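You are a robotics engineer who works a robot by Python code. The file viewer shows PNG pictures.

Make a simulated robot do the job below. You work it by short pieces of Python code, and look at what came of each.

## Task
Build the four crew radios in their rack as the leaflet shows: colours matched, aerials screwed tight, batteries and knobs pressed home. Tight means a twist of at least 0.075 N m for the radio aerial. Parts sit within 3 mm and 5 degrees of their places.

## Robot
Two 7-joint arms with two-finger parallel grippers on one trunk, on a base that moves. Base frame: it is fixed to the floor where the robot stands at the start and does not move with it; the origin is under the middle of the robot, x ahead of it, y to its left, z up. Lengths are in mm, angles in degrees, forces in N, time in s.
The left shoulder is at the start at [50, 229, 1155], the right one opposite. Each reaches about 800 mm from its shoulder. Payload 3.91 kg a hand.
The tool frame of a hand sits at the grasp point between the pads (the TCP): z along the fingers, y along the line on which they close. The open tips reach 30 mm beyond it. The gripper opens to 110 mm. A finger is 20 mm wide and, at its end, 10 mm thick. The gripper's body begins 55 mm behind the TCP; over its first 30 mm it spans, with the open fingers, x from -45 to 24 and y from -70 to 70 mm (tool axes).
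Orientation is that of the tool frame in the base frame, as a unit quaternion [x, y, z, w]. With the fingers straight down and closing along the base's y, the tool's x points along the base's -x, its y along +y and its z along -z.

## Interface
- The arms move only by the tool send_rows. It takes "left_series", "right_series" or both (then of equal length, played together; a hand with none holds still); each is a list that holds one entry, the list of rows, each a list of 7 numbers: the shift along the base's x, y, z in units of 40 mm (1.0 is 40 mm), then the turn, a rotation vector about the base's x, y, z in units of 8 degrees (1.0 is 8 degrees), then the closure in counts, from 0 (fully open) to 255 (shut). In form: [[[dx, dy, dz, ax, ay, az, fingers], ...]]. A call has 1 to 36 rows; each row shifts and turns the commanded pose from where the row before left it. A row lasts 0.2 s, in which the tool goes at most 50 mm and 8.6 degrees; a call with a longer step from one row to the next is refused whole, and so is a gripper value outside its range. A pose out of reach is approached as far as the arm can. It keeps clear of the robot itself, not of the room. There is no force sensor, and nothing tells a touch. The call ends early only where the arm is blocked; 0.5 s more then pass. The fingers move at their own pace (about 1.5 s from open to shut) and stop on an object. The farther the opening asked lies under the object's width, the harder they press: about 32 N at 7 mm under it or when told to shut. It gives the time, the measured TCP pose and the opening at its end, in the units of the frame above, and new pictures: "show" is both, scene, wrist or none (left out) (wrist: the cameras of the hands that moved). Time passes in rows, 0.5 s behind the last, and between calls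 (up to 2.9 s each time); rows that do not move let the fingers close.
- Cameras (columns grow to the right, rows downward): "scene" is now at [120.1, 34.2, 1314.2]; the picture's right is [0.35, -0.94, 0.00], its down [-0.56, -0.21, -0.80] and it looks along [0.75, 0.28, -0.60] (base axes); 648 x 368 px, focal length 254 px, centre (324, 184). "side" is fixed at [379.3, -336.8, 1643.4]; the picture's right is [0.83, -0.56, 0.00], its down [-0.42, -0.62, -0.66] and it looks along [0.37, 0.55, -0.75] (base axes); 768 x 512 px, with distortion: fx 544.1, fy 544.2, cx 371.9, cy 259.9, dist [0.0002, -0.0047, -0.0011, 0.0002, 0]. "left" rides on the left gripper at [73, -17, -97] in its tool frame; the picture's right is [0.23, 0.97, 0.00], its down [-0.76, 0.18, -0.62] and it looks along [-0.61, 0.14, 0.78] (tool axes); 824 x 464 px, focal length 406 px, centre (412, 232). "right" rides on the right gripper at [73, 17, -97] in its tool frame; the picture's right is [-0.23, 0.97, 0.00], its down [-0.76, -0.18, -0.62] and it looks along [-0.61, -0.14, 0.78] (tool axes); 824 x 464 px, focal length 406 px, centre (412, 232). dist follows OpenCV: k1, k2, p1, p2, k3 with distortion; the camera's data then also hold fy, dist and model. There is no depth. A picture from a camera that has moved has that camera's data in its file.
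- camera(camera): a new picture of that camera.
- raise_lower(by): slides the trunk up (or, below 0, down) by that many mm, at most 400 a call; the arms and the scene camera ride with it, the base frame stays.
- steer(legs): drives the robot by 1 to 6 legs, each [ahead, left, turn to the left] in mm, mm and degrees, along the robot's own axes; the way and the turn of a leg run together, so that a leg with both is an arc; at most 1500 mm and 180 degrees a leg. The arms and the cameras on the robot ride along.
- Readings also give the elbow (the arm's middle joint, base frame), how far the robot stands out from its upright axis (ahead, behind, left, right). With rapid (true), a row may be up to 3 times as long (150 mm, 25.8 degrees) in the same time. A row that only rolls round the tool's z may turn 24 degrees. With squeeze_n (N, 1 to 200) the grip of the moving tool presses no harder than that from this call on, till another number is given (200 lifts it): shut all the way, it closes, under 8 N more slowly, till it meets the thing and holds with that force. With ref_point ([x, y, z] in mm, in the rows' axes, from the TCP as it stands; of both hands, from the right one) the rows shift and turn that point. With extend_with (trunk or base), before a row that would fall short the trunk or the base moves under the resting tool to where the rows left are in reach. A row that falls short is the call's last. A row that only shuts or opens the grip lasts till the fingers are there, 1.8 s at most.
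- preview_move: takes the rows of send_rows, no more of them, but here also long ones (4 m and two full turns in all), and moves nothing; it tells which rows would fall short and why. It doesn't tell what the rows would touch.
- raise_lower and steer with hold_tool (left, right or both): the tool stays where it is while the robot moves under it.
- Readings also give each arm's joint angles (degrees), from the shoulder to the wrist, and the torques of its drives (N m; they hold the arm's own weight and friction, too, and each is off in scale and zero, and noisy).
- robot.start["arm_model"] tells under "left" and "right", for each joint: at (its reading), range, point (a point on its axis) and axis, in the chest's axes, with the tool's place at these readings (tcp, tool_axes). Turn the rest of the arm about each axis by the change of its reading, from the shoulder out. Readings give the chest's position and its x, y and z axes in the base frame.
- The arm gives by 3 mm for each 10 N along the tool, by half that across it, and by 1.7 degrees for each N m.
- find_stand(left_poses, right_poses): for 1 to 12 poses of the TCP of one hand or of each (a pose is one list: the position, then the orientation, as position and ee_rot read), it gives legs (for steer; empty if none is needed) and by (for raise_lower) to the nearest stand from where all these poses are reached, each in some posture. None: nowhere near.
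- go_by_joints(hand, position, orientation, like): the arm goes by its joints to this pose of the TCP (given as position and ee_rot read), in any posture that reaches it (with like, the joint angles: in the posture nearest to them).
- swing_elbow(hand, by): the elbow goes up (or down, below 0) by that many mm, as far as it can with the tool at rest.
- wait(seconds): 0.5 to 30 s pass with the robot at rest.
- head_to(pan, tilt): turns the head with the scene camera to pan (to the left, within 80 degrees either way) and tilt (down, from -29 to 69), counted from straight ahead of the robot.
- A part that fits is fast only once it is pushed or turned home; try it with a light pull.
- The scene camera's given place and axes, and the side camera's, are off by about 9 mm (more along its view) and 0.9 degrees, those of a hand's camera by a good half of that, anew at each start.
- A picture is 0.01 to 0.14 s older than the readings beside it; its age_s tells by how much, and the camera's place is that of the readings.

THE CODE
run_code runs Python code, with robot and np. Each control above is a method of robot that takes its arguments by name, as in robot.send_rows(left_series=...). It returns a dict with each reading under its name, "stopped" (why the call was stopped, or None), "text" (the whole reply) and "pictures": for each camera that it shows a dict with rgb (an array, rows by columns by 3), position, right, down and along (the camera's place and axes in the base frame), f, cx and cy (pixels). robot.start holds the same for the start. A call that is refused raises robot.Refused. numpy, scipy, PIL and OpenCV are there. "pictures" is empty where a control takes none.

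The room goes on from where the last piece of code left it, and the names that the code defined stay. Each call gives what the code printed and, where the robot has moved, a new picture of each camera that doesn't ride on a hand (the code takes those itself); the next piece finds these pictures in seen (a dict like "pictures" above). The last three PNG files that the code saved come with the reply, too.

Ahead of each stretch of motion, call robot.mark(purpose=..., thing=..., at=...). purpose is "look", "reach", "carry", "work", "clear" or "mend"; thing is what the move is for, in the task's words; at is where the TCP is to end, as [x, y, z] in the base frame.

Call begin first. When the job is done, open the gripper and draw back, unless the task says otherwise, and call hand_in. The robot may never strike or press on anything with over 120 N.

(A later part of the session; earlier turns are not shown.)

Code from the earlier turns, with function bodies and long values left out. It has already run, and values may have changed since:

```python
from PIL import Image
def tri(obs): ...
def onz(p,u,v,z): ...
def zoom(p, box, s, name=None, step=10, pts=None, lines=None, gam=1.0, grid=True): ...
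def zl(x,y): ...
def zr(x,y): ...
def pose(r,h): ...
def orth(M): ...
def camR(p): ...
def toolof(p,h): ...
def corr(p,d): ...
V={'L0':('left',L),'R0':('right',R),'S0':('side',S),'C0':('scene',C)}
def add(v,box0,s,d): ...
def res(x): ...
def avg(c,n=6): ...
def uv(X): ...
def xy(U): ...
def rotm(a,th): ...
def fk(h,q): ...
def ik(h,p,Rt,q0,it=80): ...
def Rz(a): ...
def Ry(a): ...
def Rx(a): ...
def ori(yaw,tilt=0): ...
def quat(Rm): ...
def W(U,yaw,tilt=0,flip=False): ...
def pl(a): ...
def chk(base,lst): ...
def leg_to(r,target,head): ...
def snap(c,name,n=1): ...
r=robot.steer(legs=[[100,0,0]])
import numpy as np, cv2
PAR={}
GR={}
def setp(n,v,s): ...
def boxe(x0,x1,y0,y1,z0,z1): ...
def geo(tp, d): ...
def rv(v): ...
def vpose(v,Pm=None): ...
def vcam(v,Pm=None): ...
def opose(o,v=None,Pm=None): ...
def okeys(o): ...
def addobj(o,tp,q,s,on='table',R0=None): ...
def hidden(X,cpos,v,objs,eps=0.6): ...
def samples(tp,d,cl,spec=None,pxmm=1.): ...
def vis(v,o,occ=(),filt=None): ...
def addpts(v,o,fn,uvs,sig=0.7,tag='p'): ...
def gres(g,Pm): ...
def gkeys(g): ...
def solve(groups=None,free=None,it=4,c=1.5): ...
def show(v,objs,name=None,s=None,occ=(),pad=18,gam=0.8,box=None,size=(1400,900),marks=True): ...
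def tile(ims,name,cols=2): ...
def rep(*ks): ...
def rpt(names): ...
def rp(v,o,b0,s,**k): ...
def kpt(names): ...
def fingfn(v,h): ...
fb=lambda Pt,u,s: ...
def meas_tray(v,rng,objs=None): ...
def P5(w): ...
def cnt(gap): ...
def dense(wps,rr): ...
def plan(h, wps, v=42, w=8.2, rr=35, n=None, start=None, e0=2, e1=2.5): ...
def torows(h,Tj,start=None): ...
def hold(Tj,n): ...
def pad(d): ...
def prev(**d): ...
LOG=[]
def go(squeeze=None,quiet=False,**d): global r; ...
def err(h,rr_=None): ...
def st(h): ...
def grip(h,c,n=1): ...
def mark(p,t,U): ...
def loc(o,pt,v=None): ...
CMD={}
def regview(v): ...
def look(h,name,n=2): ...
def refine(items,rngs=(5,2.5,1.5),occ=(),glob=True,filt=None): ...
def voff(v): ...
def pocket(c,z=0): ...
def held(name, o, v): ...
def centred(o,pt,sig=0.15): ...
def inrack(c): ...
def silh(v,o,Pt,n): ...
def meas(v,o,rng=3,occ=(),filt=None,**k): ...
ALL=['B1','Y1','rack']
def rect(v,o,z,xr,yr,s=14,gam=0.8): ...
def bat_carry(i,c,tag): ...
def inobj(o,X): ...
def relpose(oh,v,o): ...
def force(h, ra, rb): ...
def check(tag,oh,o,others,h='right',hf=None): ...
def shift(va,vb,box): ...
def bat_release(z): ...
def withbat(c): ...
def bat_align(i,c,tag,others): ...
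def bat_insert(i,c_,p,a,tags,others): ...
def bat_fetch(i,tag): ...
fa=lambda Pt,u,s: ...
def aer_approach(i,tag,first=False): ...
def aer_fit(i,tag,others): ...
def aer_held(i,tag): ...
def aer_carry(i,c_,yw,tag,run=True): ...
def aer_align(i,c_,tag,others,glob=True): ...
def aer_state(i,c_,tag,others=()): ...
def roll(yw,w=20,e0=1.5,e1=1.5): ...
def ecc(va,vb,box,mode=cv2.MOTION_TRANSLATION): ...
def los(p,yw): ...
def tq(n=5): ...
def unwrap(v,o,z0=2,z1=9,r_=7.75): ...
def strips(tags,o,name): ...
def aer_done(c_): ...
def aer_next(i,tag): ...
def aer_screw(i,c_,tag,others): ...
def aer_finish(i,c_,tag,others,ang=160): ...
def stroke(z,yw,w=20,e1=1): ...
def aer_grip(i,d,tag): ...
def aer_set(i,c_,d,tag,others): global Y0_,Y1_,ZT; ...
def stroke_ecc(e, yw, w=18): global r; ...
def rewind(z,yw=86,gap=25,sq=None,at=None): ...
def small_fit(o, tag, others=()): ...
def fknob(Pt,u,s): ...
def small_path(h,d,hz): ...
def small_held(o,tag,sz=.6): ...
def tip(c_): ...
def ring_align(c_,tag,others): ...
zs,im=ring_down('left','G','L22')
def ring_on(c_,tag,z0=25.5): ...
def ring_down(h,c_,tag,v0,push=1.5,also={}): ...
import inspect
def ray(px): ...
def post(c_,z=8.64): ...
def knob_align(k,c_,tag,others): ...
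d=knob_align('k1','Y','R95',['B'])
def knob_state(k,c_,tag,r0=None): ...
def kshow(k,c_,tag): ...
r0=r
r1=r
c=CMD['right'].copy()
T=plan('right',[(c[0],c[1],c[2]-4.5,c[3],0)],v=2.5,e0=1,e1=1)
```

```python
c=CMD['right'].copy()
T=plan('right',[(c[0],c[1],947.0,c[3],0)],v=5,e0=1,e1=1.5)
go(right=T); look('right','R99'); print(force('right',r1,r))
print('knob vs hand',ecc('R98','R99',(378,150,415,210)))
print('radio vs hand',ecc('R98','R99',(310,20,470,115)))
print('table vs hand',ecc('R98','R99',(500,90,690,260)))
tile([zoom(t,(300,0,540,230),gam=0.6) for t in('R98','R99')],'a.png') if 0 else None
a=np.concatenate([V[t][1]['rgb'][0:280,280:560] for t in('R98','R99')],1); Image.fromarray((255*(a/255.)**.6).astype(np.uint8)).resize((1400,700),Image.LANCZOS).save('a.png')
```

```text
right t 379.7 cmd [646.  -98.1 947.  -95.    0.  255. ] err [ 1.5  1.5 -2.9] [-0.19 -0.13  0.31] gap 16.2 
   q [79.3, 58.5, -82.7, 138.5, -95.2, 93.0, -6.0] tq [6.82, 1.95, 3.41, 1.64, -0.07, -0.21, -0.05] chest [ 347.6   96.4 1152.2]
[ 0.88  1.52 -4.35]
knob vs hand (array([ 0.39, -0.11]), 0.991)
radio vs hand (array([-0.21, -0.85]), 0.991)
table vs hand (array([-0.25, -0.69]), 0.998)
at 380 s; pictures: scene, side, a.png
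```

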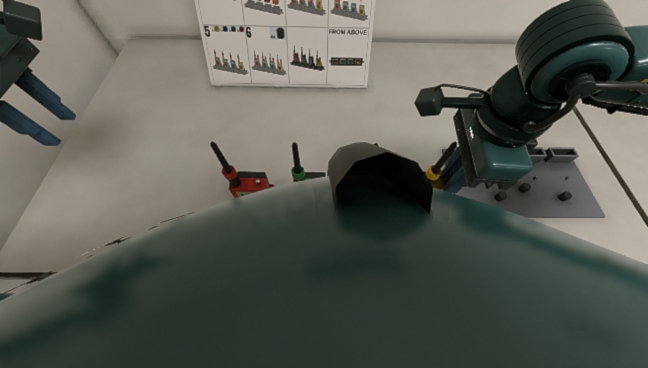

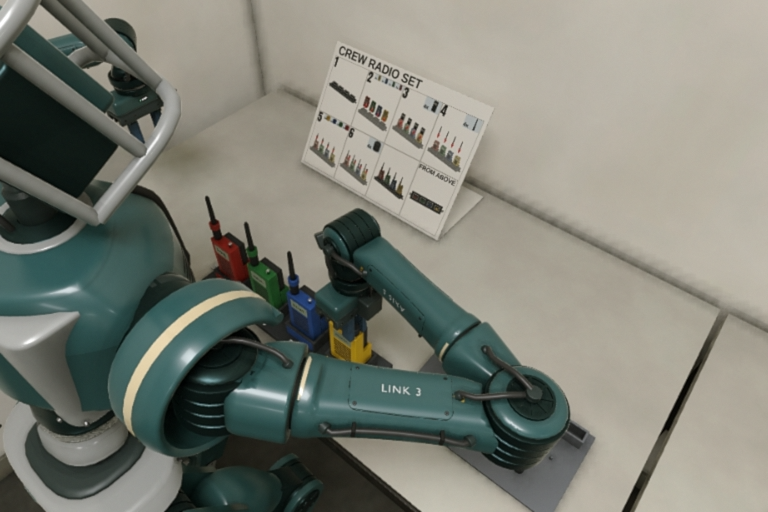

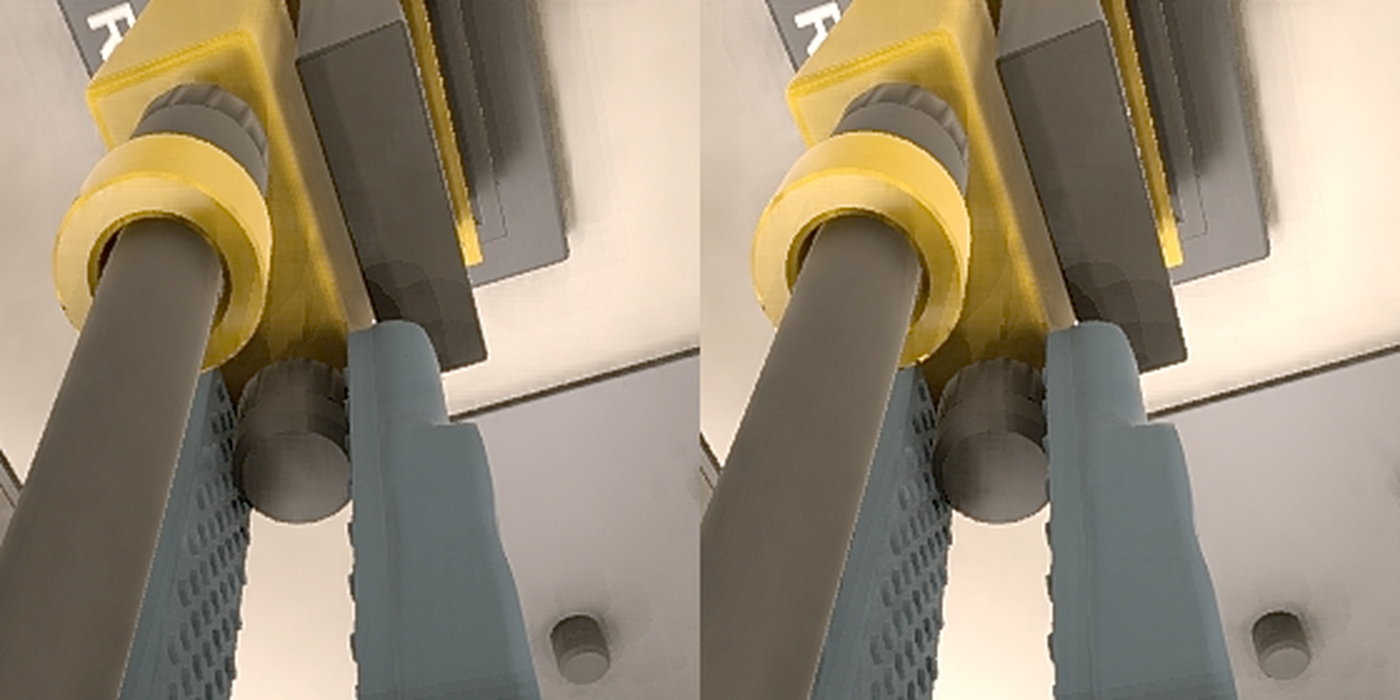

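```python
c=CMD['right'].copy()
T=plan('right',[(c[0],c[1],951.0,c[3],0)],v=4,e0=1,e1=1)
go(right=T); look('right','R100'); print(force('right',r1,r))
def cmp(a,b):
    print('knob',ecc(a,b,(378,150,415,210)),'radio',ecc(a,b,(310,20,470,115)),'far',ecc(a,b,(500,90,690,260)))
    im=np.concatenate([V[t][1]['rgb'][0:280,280:560] for t in(a,b)],1); Image.fromarray((255*(im/255.)**.6).astype(np.uint8)).resize((1400,700),Image.LANCZOS).save('a.png')
cmp('R99','R100'); cmp('R98','R100')
```

```text
right t 380.4 cmd [646.  -98.1 951.  -95.    0.  255. ] err [ 0.2  0.3 -1.9] [-0.03 -0.16  0.31] gap 16.2 
   q [79.8, 58.5, -82.1, 138.6, -94.2, 93.4, -5.9] tq [6.88, 2.24, 3.34, 1.38, -0.04, -0.15, 0.02] chest [ 347.6   96.4 1152.3]
[ 0.5   2.35 -4.15]
knob (array([-0.05, -0.18]), 0.996) radio (array([0.01, 0.14]), 0.997) far (array([-2.76, -3.23]), 0.993)
knob (array([ 0.38, -0.1 ]), 0.992) radio (array([-0.24, -0.71]), 0.989) far (array([-3.09, -3.91]), 0.989)
at 380 s; pictures: scene, side, a.png
```

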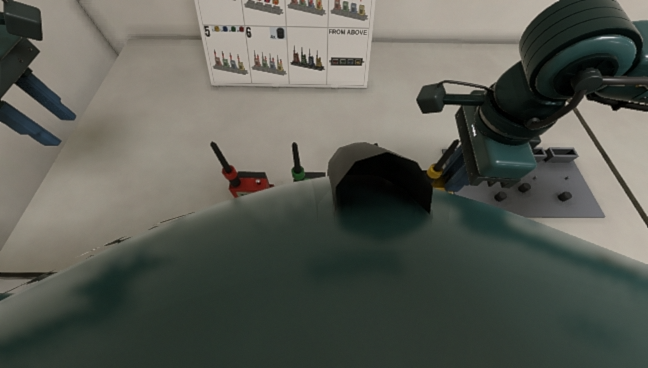

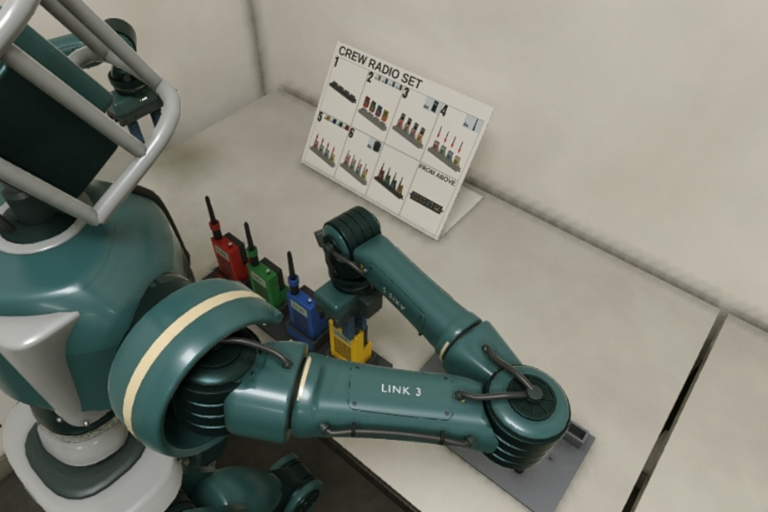

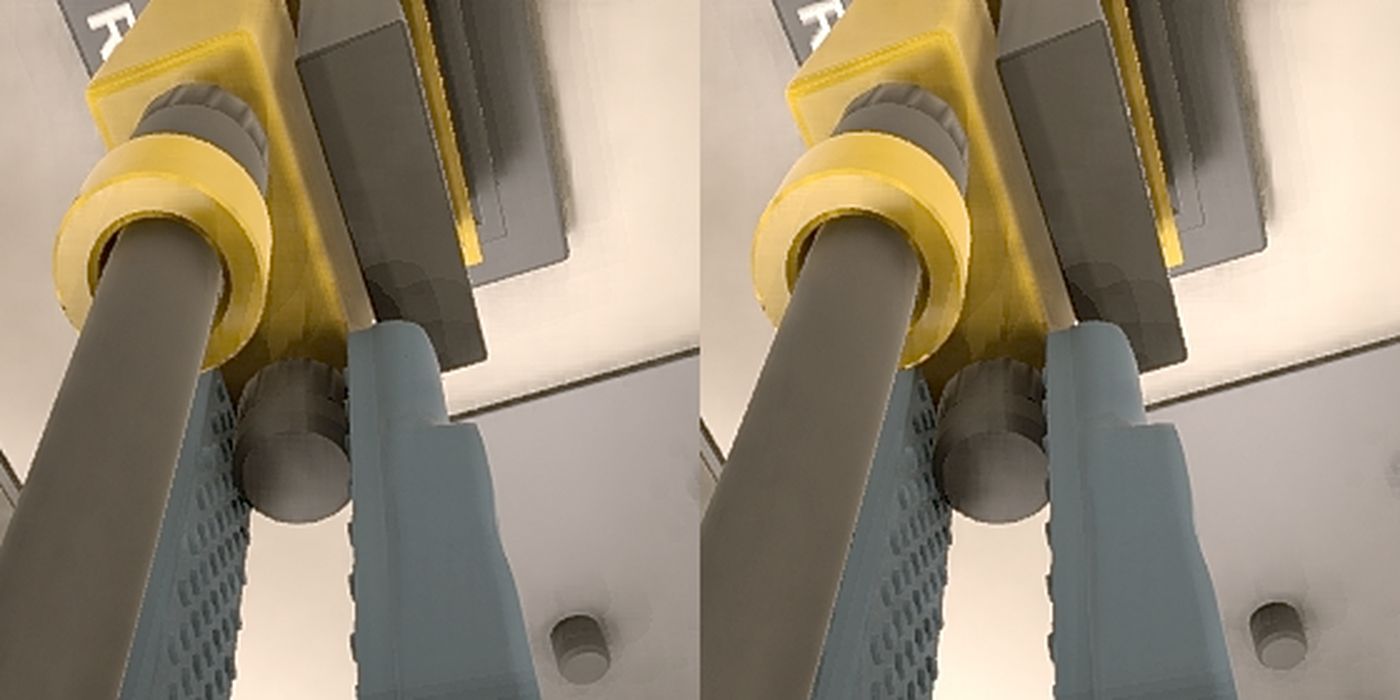

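```python
c=CMD['right'].copy()
mark('work','knob',(c[0],c[1],939.5))
T=plan('right',[(c[0],c[1],939.5,c[3],0)],v=5,e0=1,e1=2)
go(right=T,quiet=True)
mark('clear','knob',(c[0],c[1],975))
go(right=grip('right',cnt(34))); look('right','R101')
def knob_on(c_,tag):
    o='knob'+c_; addobj(o,'knob',[-10.13,-17.83,115.3,0,0,0],(.25,.25,3,1e-3,.7,.7),on=c_+'c'); ALL.append(o)
    its=[(tag,q) for q in['rack',c_+'c','bt'+c_,'aer'+c_,'ring'+c_,o]]
    for rng in(6,3,2,1.5):
        for v,q in its: meas(v,q,rng,occ=ALL,filt=fa if q[:3]=='aer' else None)
        solve(its,free={'dv_'+tag,'o_'+c_+'c','o_'+o},it=3)
    rep('o_'+c_+'c','o_'+o); return show(tag,[o,c_+'c','aer'+c_,'ring'+c_,'bt'+c_],gam=0.6,occ=ALL,box=(300,0,520,230),size=(860,900))
knob_on('Y','R101').save('a.png')
k=loc('k2',(0,0,0)); print(k)
T=plan('right',[(c[0],c[1]-6,982,-95,0),(k[0]-6,k[1]+35,985,-92,0),(k[0],k[1],900,-90,0),(k[0],k[1],848,-90,0)],rr=[25,80,30],e1=3); print(T.round(0))
mark('reach','knob',(k[0],k[1],817.5))
go(right=T); look('right','R102'); d=small_fit('k2','R102',['k3'])
show('R102',['k2','k3'],'b.png',gam=0.6,box=(300,20,520,260),size=(900,800))
```

```text
right t 382.2 cmd [646.  -98.1 939.5 -95.    0.  176.2] err [0.9 0.4 2.2] [0.12 0.22 0.31] gap 34.1 
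   q [78.6, 58.6, -82.8, 138.3, -95.6, 92.7, -6.4] tq [5.41, 1.88, 2.27, 1.39, 0.0, -0.41, -0.02] chest [ 347.3   96.5 1152.3]
o_Yc [  -1.01 -148.96   14.21   -2.04    0.19    0.31] +- [0.16 0.22 0.26 0.16 0.09 0.08]
o_knobY [-10.06 -17.98 115.19   0.     0.21  -0.64] +- [0.12 0.23 0.53 0.   0.63 0.5 ]
[ 682.42 -271.59  783.58]
[[ 646. -100.  954.  -95.    0.  176.]
 [ 649. -116.  981.  -95.    0.  176.]
 [ 657. -154.  983.  -94.    0.  176.]
 [ 666. -191.  983.  -93.    0.  176.]
 [ 674. -227.  972.  -92.    0.  176.]
 [ 679. -253.  945.  -91.    0.  176.]
 [ 682. -267.  909.  -90.    0.  176.]
 [ 682. -272.  876.  -90.    0.  176.]
 [ 682. -272.  856.  -90.    0.  176.]
 [ 682. -272.  848.  -90.    0.  176.]]
right t 384.6 cmd [ 682.4 -271.6  848.   -90.     0.   176.2] err [ 0.1  0.3 -1.8] [0.   0.   0.12] gap 34.1 
   q [65.7, 82.4, -87.6, 120.0, -104.0, 72.9, -50.6] tq [4.59, 5.88, 3.34, 2.58, -0.17, -0.19, 0.0] chest [ 347.5   95.1 1154.6]
k2 - tool [ -0.24   0.34 -64.43] tool off [ 0.27 -0.29 -0.02]
at 385 s; pictures: scene, side, a.png, b.png
```

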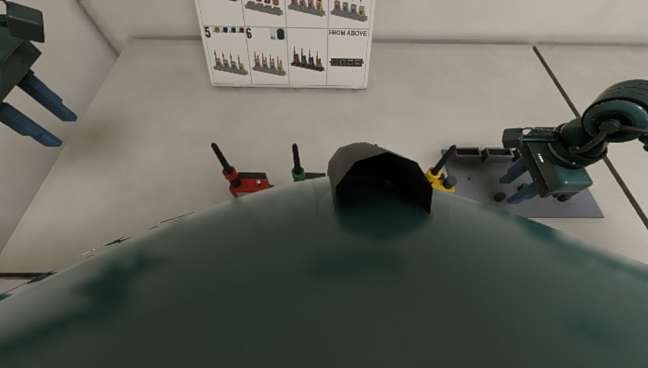

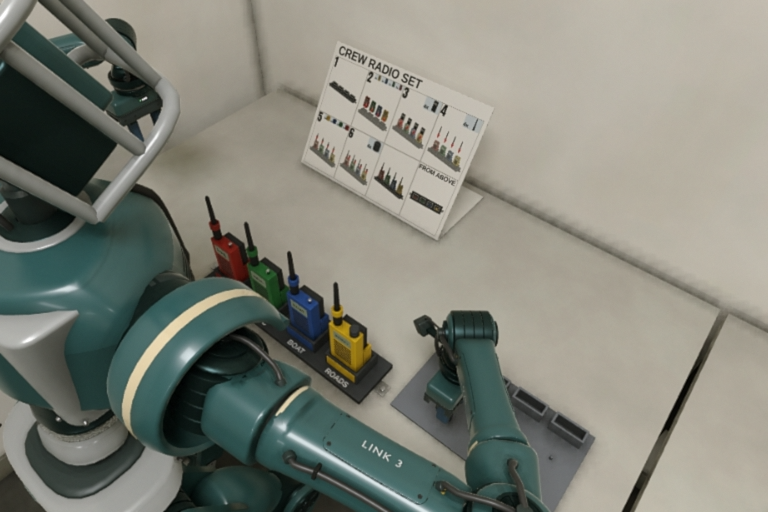

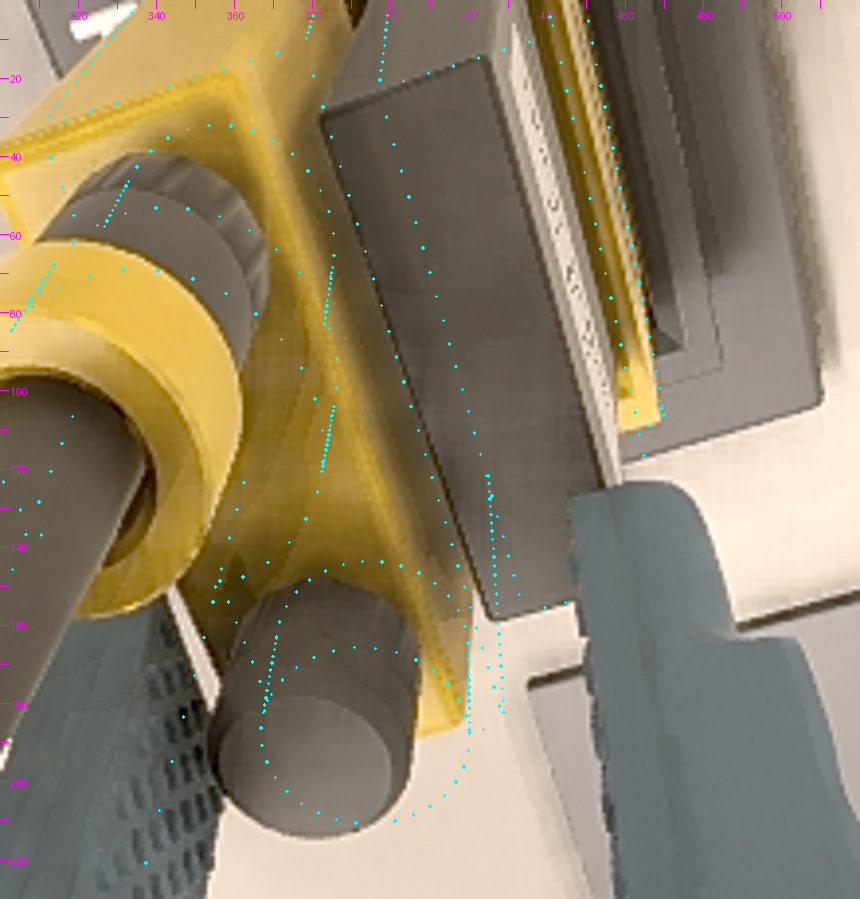

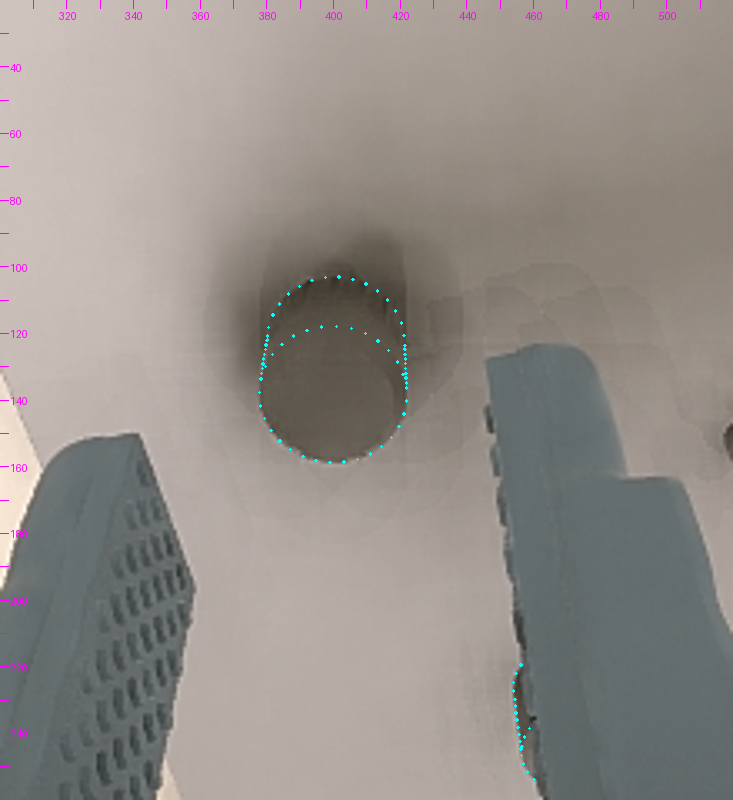

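```python
for k_ in [k_ for k_ in GR if k_[0]=='R101']: GR.pop(k_)
ALL.remove('knobY'); solve(it=3); rep('o_Yc','o_Rc','o_Gc','o_Bc')
print([ (k_,V[k_][0]) for k_ in V if V[k_][0] in('side','scene')])
look_=avg('side',6); print(type(look_))
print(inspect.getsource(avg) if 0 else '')
import copy
a=robot.camera(camera='scene')['pictures']['scene']['rgb']; b=look_['rgb'] if isinstance(look_,dict) else look_
Image.fromarray(np.clip(b[190:420,190:410],0,255).astype(np.uint8)).resize((1100,1150),Image.LANCZOS).save('a.png')
Image.fromarray(a[120:220,190:480].astype(np.uint8)).resize((1450,500),Image.LANCZOS).save('b.png')
```

```text
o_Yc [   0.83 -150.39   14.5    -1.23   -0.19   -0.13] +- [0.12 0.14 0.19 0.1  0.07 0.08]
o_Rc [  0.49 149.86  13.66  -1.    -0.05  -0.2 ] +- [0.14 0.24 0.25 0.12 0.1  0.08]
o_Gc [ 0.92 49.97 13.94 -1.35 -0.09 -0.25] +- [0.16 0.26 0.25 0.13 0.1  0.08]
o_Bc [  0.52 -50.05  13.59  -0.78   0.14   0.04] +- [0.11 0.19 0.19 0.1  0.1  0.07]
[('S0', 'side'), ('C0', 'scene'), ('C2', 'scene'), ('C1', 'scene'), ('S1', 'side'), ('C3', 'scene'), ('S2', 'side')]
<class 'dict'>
at 385 s; pictures: a.png, b.png
```

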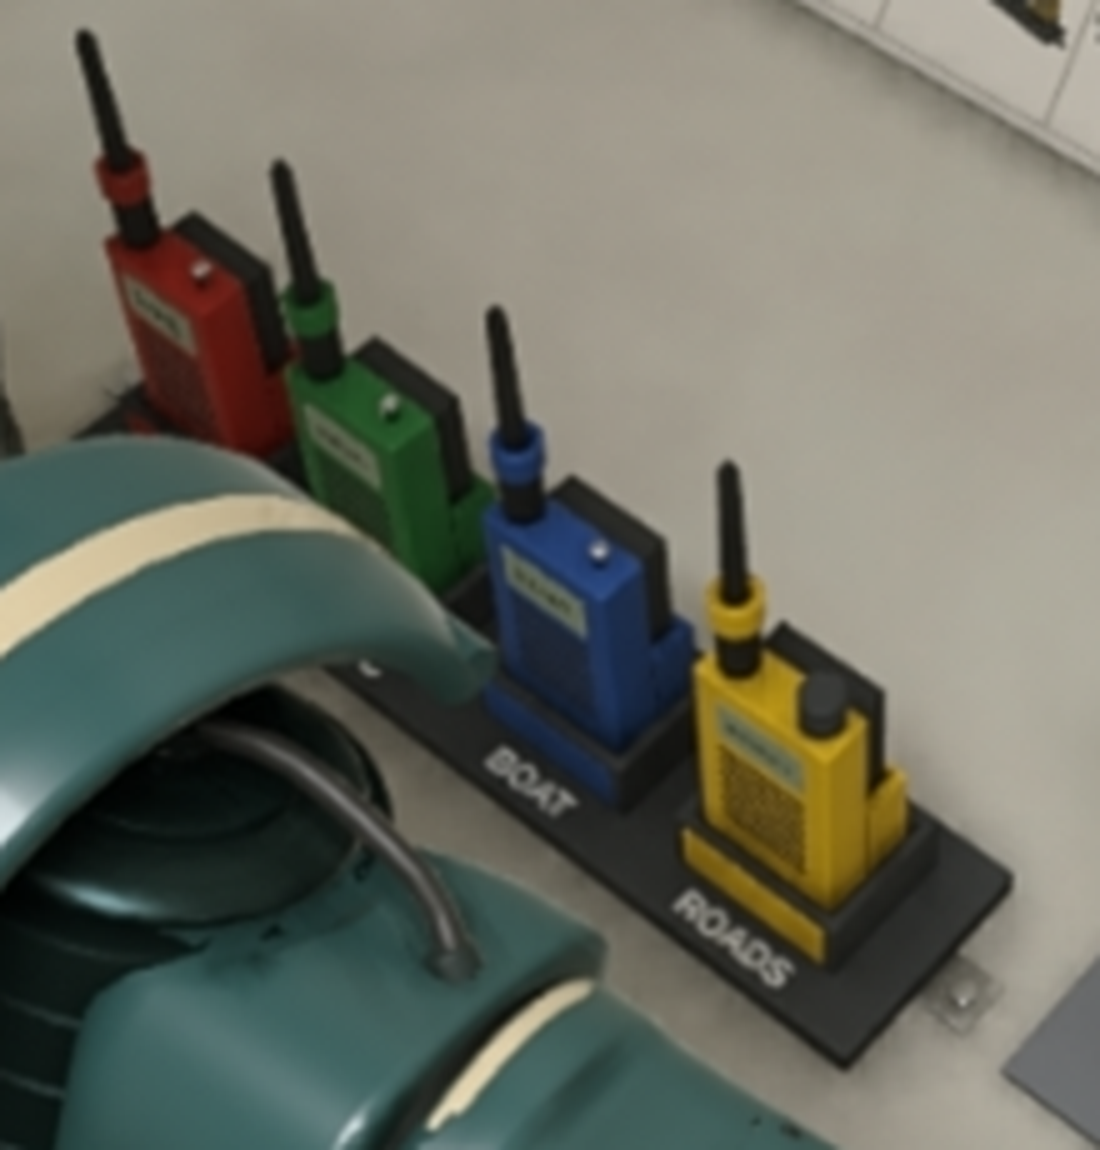

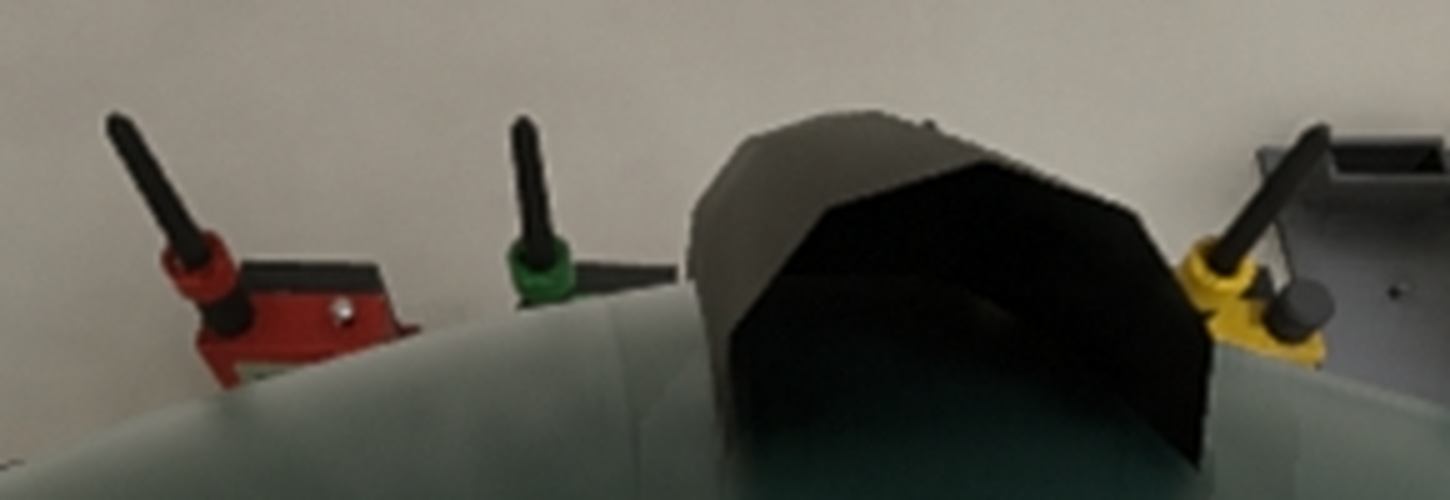

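```python
def knob_take(k,d,tag):
    d2=d.copy(); d2[:2]*=0.7
    TR=small_path('right',d2,34.3); mark('reach','knob',TR[-1]); go(right=TR,squeeze=200); look('right',tag); small_held(k,tag)
    return show(tag,[k+'h'],gam=0.6,box=(320,80,500,240),size=(600,540))
def carry_path(k,c_):
    p=post(c_); c=CMD['right'].copy(); hz=-PAR['o_'+k+'h'][2]
    # behind the aerials, then in between them with the palm above their tips
    return plan('right',[(c[0]+10,c[1]+15,935,-91,0),(725,-130,985,-95,0),(725,p[1]-6,985,-95,0),(p[0],p[1]-1,978,-95,0),(p[0],p[1],p[2]+hz+4.5,-95,0)],rr=[60,50,45,18],e1=3)
im=knob_take('k2',d,'R103'); im.save('a.png')
T=carry_path('k2','B'); print(T.round(0)); prev(right=T)
```

```text
right t 386.6 cmd [ 682.2 -271.4  817.9  -90.     0.   255. ] err [ 0.4  1.2 -0.3] [0.   0.   0.12] gap 15.8 
   q [62.4, 80.3, -89.4, 117.7, -107.2, 68.9, -49.7] tq [4.66, 7.04, 3.01, 2.53, -0.05, -0.17, -0.01] chest [ 347.5   95.2 1154.6]
o_k2h [  0.7   -0.15 -34.26   0.     0.01  -0.03] +- [0.29 0.14 0.47 0.   0.37 0.81]
[[ 684. -269.  833.  -90.    0.  255.]
 [ 687. -265.  869.  -90.    0.  255.]
 [ 691. -255.  909.  -91.    0.  255.]
 [ 699. -229.  941.  -92.    0.  255.]
 [ 708. -194.  960.  -93.    0.  255.]
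 [ 718. -156.  974.  -94.    0.  255.]
 [ 723. -115.  983.  -95.    0.  255.]
 [ 725.  -74.  985.  -95.    0.  255.]
 [ 723.  -32.  985.  -95.    0.  255.]
 [ 696.   -4.  982.  -95.    0.  255.]
 [ 660.   -1.  979.  -95.    0.  255.]
 [ 646.    0.  966.  -95.    0.  255.]
 [ 646.    1.  957.  -95.    0.  255.]]
13 rows; every row is in reach
at 387 s; pictures: scene, side, a.png
```

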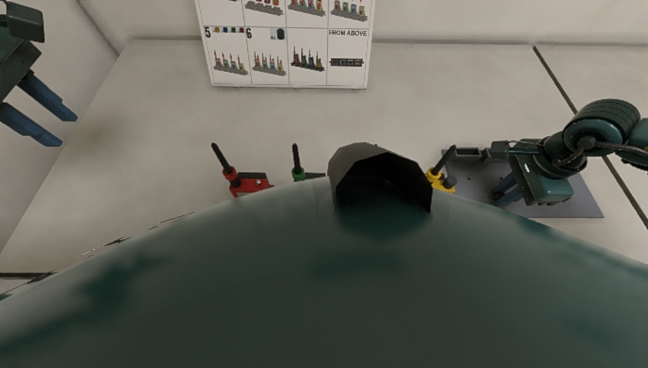

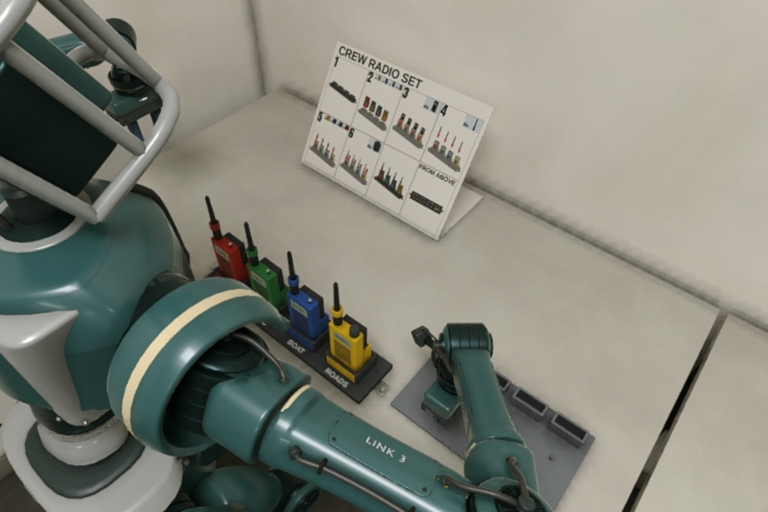

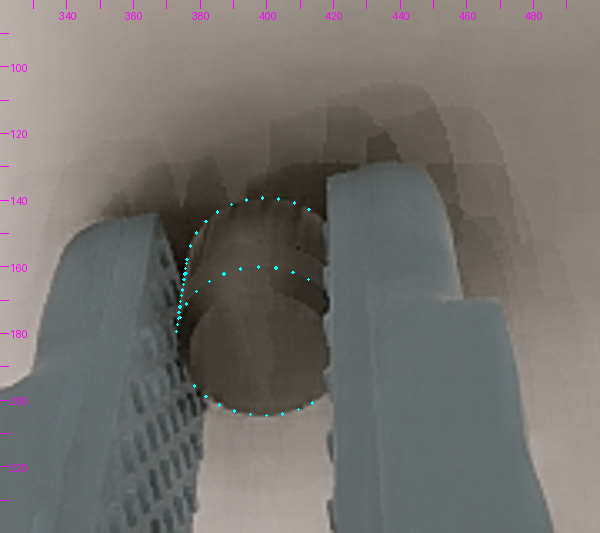

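```python
p=post('B'); mark('carry','knob',(p[0],p[1],944))
go(right=T); look('right','R104'); d=knob_align('k2','B','R104',[])
show('R104',['k2h','Bc','aerB','ringB','btB','Yc','aerY','ringY','btY'],'a.png',gam=0.6,occ=ALL,box=(260,0,580,340),size=(1000,1060))
```

```text
right t 389.6 cmd [645.6   0.9 957.4 -95.    0.  255. ] err [ 0.2  1.9 -0.4] [-0.32  0.06  0.15] gap 15.8 
   q [81.8, 35.2, -83.4, 132.1, -93.8, 96.0, 10.9] tq [7.67, 1.54, 3.27, 1.08, -0.16, -0.23, -0.08] chest [ 347.5   95.1 1154.1]
post - knob [ 0.52 -0.56 -4.22] rel (array([-10.65, -17.27, 128.12]), array([ -0.22,  -0.37, -94.27])) tool off (array([-0.3 ,  1.2 , -0.18]), array([-0.25, -0.05,  0.08]))
o_k2h [  0.64  -0.11 -34.23   0.     0.03   0.01] +- [0.26 0.12 0.45 0.   0.35 0.72]
o_Bc [  0.64 -50.25  13.72  -0.58   0.1   -0.  ] +- [0.1  0.17 0.18 0.08 0.09 0.06]
at 390 s; pictures: scene, side, a.png
```

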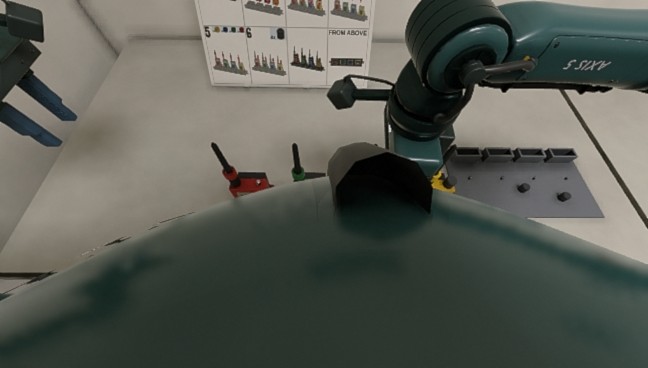

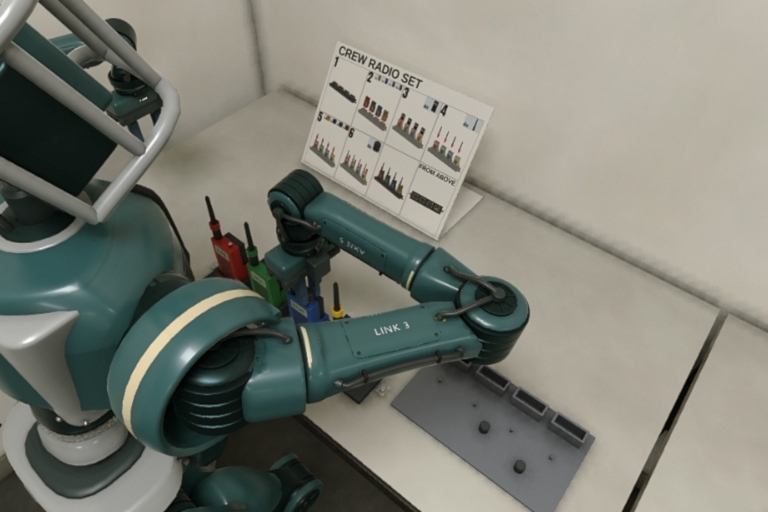

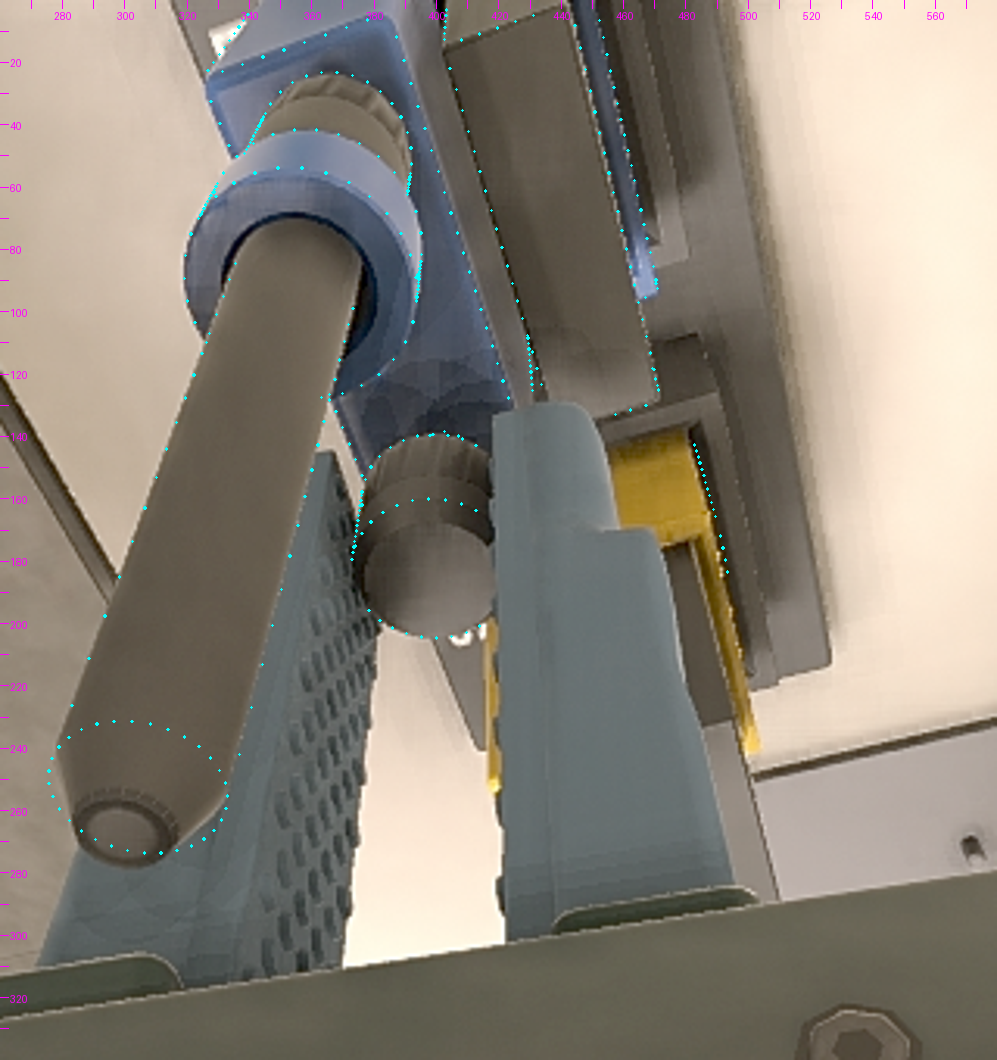

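```python
def knob_press(k,c_,d,t1,t2):
    c=CMD['right'].copy(); r0=r; zs=c[2]+d[2]-8.64
    mark('work','knob',(c[0]+d[0],c[1]+d[1],zs))
    T=plan('right',[(c[0]+d[0],c[1]+d[1],c[2]-2,c[3],0),(c[0]+d[0],c[1]+d[1],zs+0.3,c[3],0)],v=3,rr=1,e0=1,e1=1.2)
    go(right=T); e=knob_state(k,c_,t1,r0); r1=r
    if e[2]>4: print('not sliding on'); return None
    c=CMD['right'].copy(); go(right=plan('right',[(c[0],c[1],zs-9,c[3],0)],v=3,e0=1,e1=1.3)); e=knob_state(k,c_,t2,r1); cmp(t1,t2)
    return zs,r1
zs,r1=knob_press('k2','B',d,'R105','R106'); print(zs)
```

```text
right t 390.8 cmd [646.1   0.3 944.8 -95.    0.  255. ] err [-0.8  1.   6.9] [-0.28 -0.19  0.15] gap 15.9 
   q [81.0, 35.3, -84.1, 131.9, -95.1, 95.6, 10.5] tq [4.28, -0.16, -0.24, 0.46, -0.86, -0.84, -0.01] chest [ 346.6   97.  1154.5]
R105 knob (if not slipped) over radio top [ 0.09 -0.32  6.73] tool off [-0.32  0.92  6.25] F [-1.1 -6.  15.9]
not sliding on
Traceback (most recent call last):
  File "code118", line 9, in <module>
    zs,r1=knob_press('k2','B',d,'R105','R106'); print(zs)
    ^^^^^
TypeError: cannot unpack non-iterable NoneType object
at 391 s; pictures: scene, side
```

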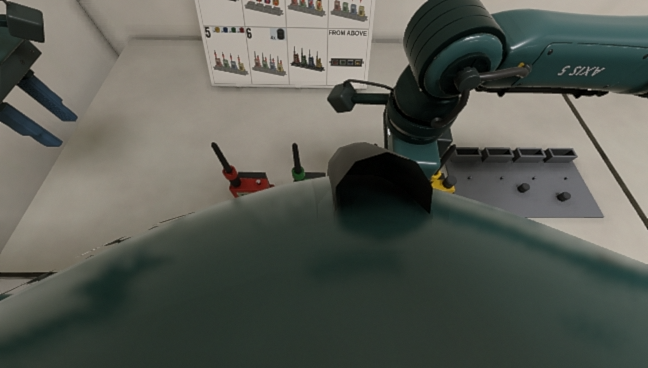

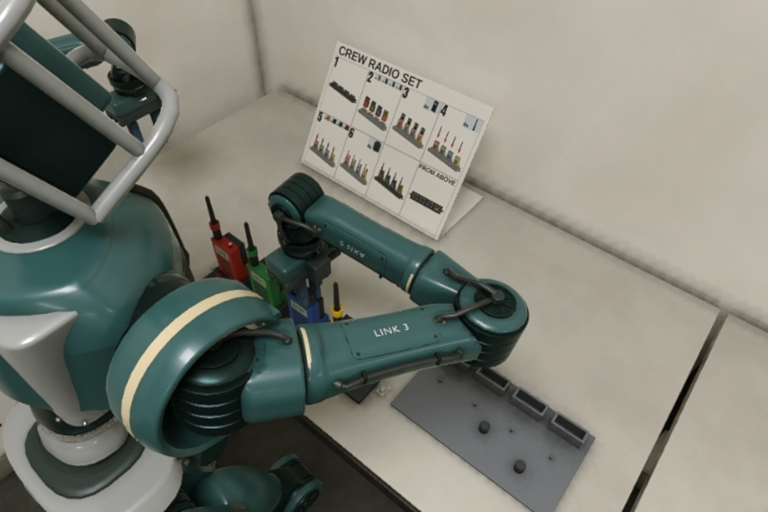

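```python
cmp('R104','R105')
kshow('k2','B','R105').save('b.png')
Image.fromarray(V['R105'][1]['rgb'].astype(np.uint8)).save('c.png')
print(uv(np.array(r['right_elbow'])))
```

```text
knob (array([-1.3 ,  2.27]), 0.905) radio (array([-5.6,  3.6]), 0.944) far (array([0.21, 3.76]), 0.998)
[ 657.3 -296.5 1114. ]
at 391 s; pictures: a.png, b.png, c.png
```

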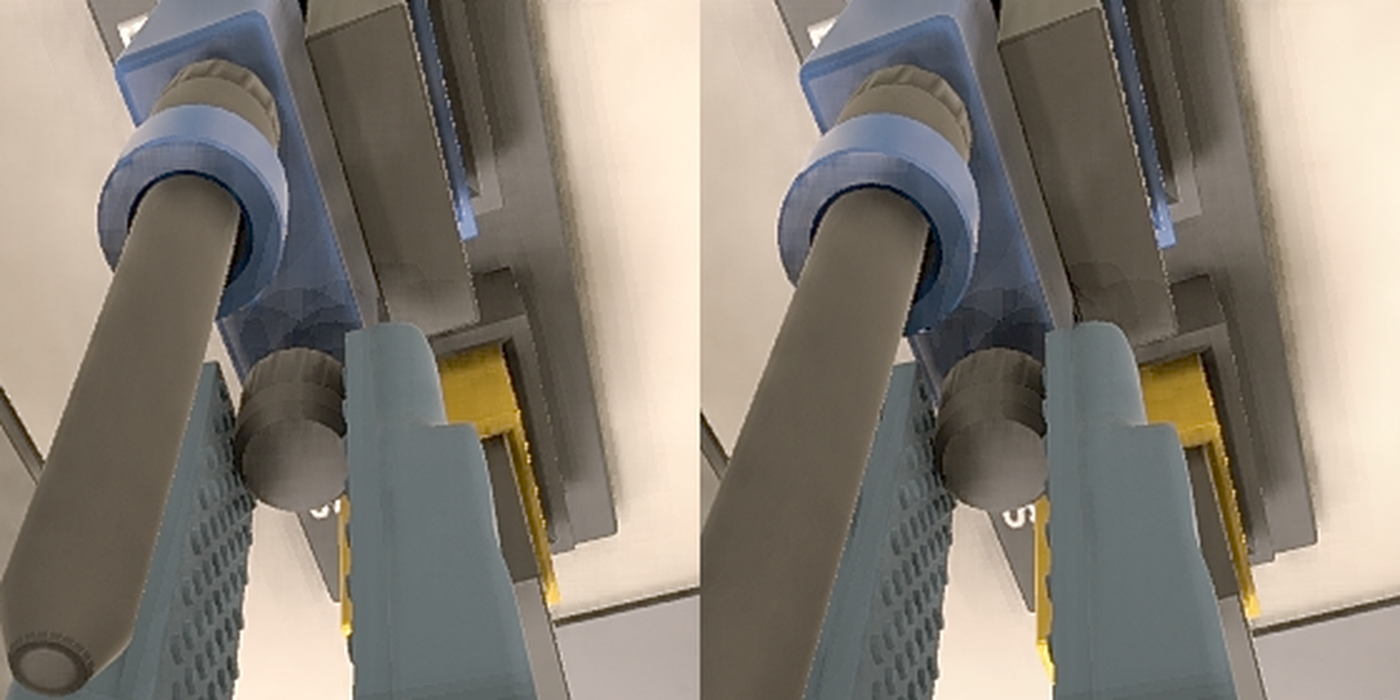

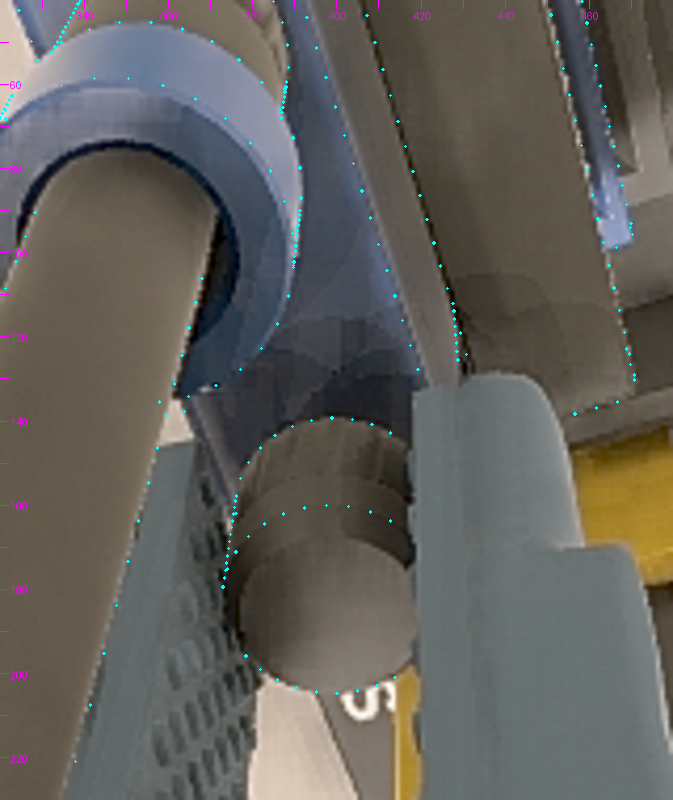

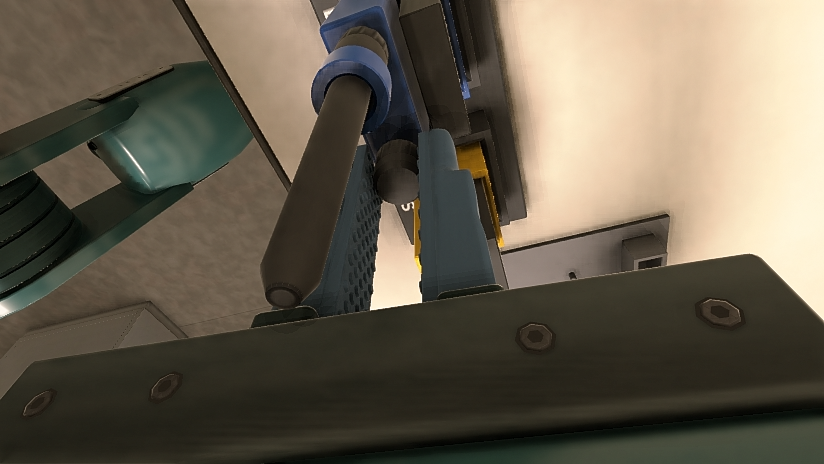

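```python
c=CMD['right'].copy(); zs=c[2]-0.3; r0=LOG[-2][0]
mark('work','knob',(c[0],c[1]-.8,zs))
T=np.r_[plan('right',[(c[0],c[1]-.8,c[2]+5,c[3],0)],v=3,e0=1,e1=1)]
T=np.r_[T,plan('right',[(c[0],c[1]-.8,c[2],c[3],0)],v=2,e0=1,e1=1,start=T[-1])]
go(right=T); e=knob_state('k2','B','R106',r0); cmp('R105','R106')
```

```text
right t 392.4 cmd [646.1  -0.5 944.8 -95.    0.  255. ] err [ 0.4  2.2 -0.4] [0.09 0.06 0.15] gap 15.8 
   q [80.3, 35.5, -84.7, 132.0, -96.2, 95.0, 10.4] tq [6.97, 0.45, 2.62, 1.84, -0.44, -0.1, 0.05] chest [ 345.4   96.5 1153.6]
R106 knob (if not slipped) over radio top [-0.14 -0.38  0.17] tool off [-0.5   1.46 -0.3 ] F [ 1.9 -1.8  1.7]
knob (array([0.65, 4.57]), 0.893) radio (array([-2.49,  5.29]), 0.923) far (array([3.46, 6.21]), 0.993)
at 393 s; pictures: scene, side, a.png
```

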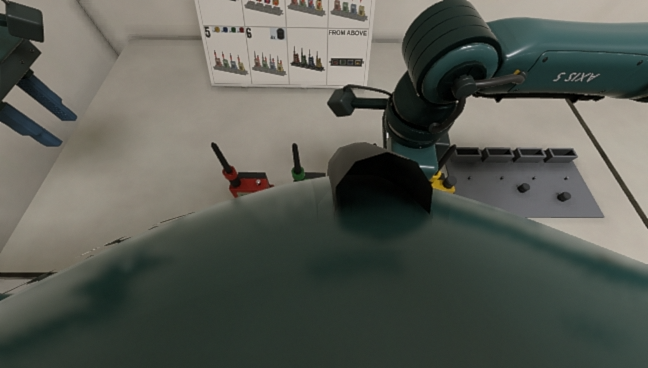

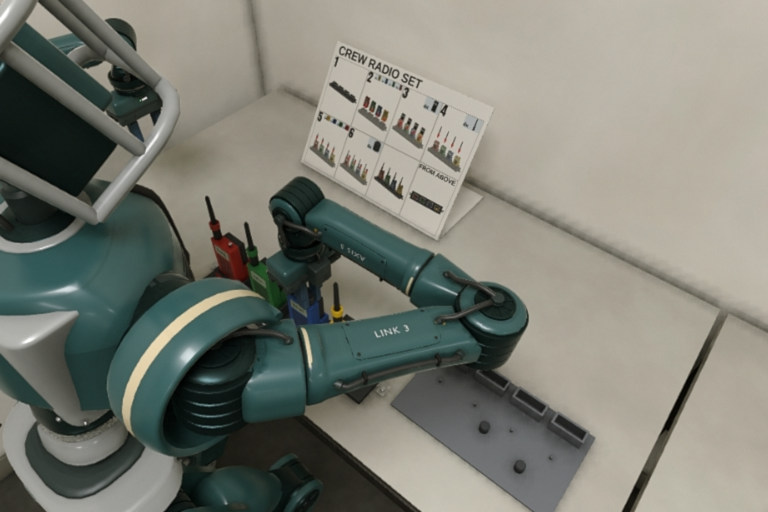

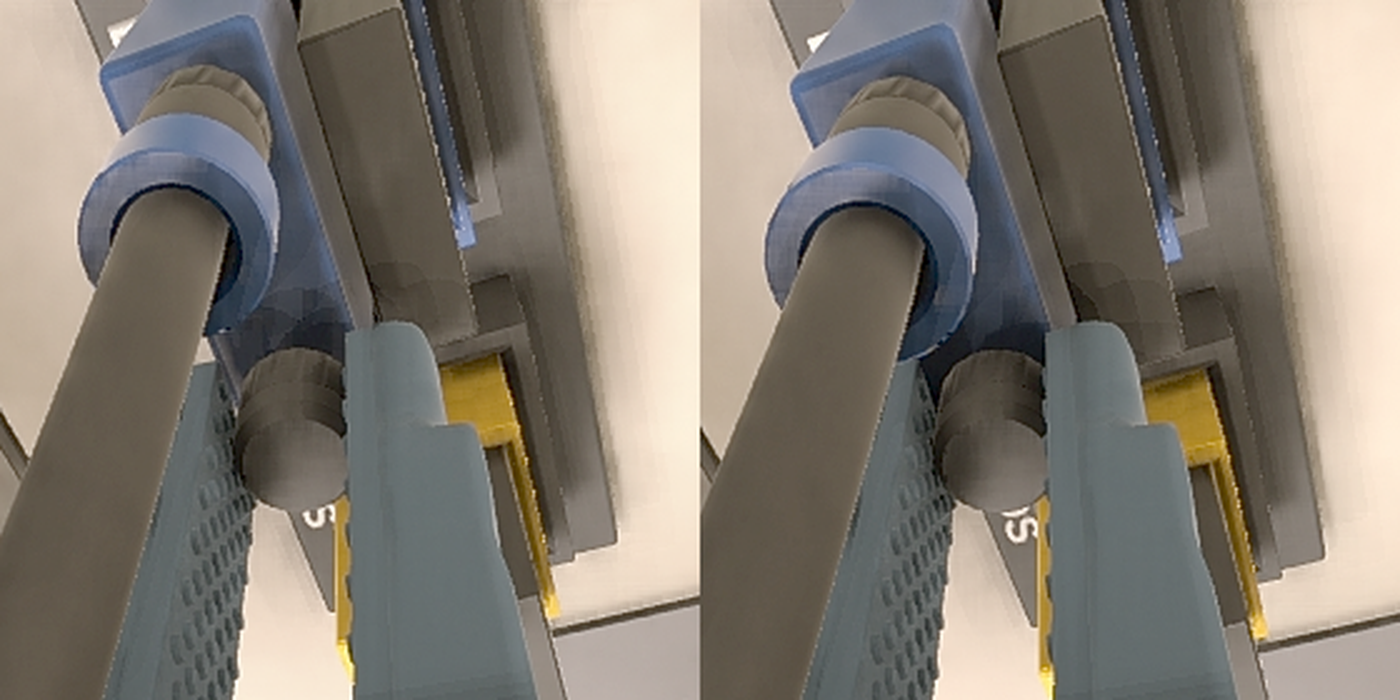

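```python
c=CMD['right'].copy(); r1=r
go(right=plan('right',[(c[0],c[1],c[2]-8.5,c[3],0)],v=3,e0=1,e1=1.3)); e=knob_state('k2','B','R107',r1)
def cmp(a,b):
    print('knob',ecc(a,b,(381,160,413,196)),'radio',ecc(a,b,(320,20,450,110)),'far',ecc(a,b,(495,90,690,250)))
    im=np.concatenate([V[t][1]['rgb'][0:280,280:560] for t in(a,b)],1); Image.fromarray((255*(im/255.)**.6).astype(np.uint8)).resize((1400,700),Image.LANCZOS).save('a.png')
cmp('R106','R107'); kshow('k2','B','R107').save('b.png')
```

```text
right t 393.6 cmd [646.1  -0.5 936.3 -95.    0.  255. ] err [-0.2  1.2  6.2] [-0.12 -0.22  0.31] gap 15.9 
   q [80.1, 35.6, -84.9, 132.0, -96.6, 95.0, 10.2] tq [4.12, 0.78, -0.54, -0.49, -1.19, -0.55, -0.04] chest [ 346.5   96.9 1153.3]
R107 knob (if not slipped) over radio top [-0.21 -0.52 -1.02] tool off [-0.63  1.51  7.  ] F [-5.5 -2.6 16.5]
knob (array([-0.39,  1.17]), 0.995) radio (array([0.14, 1.77]), 0.984) far (array([-0.19, -0.37]), 0.999)
at 394 s; pictures: scene, side, a.png, b.png
```

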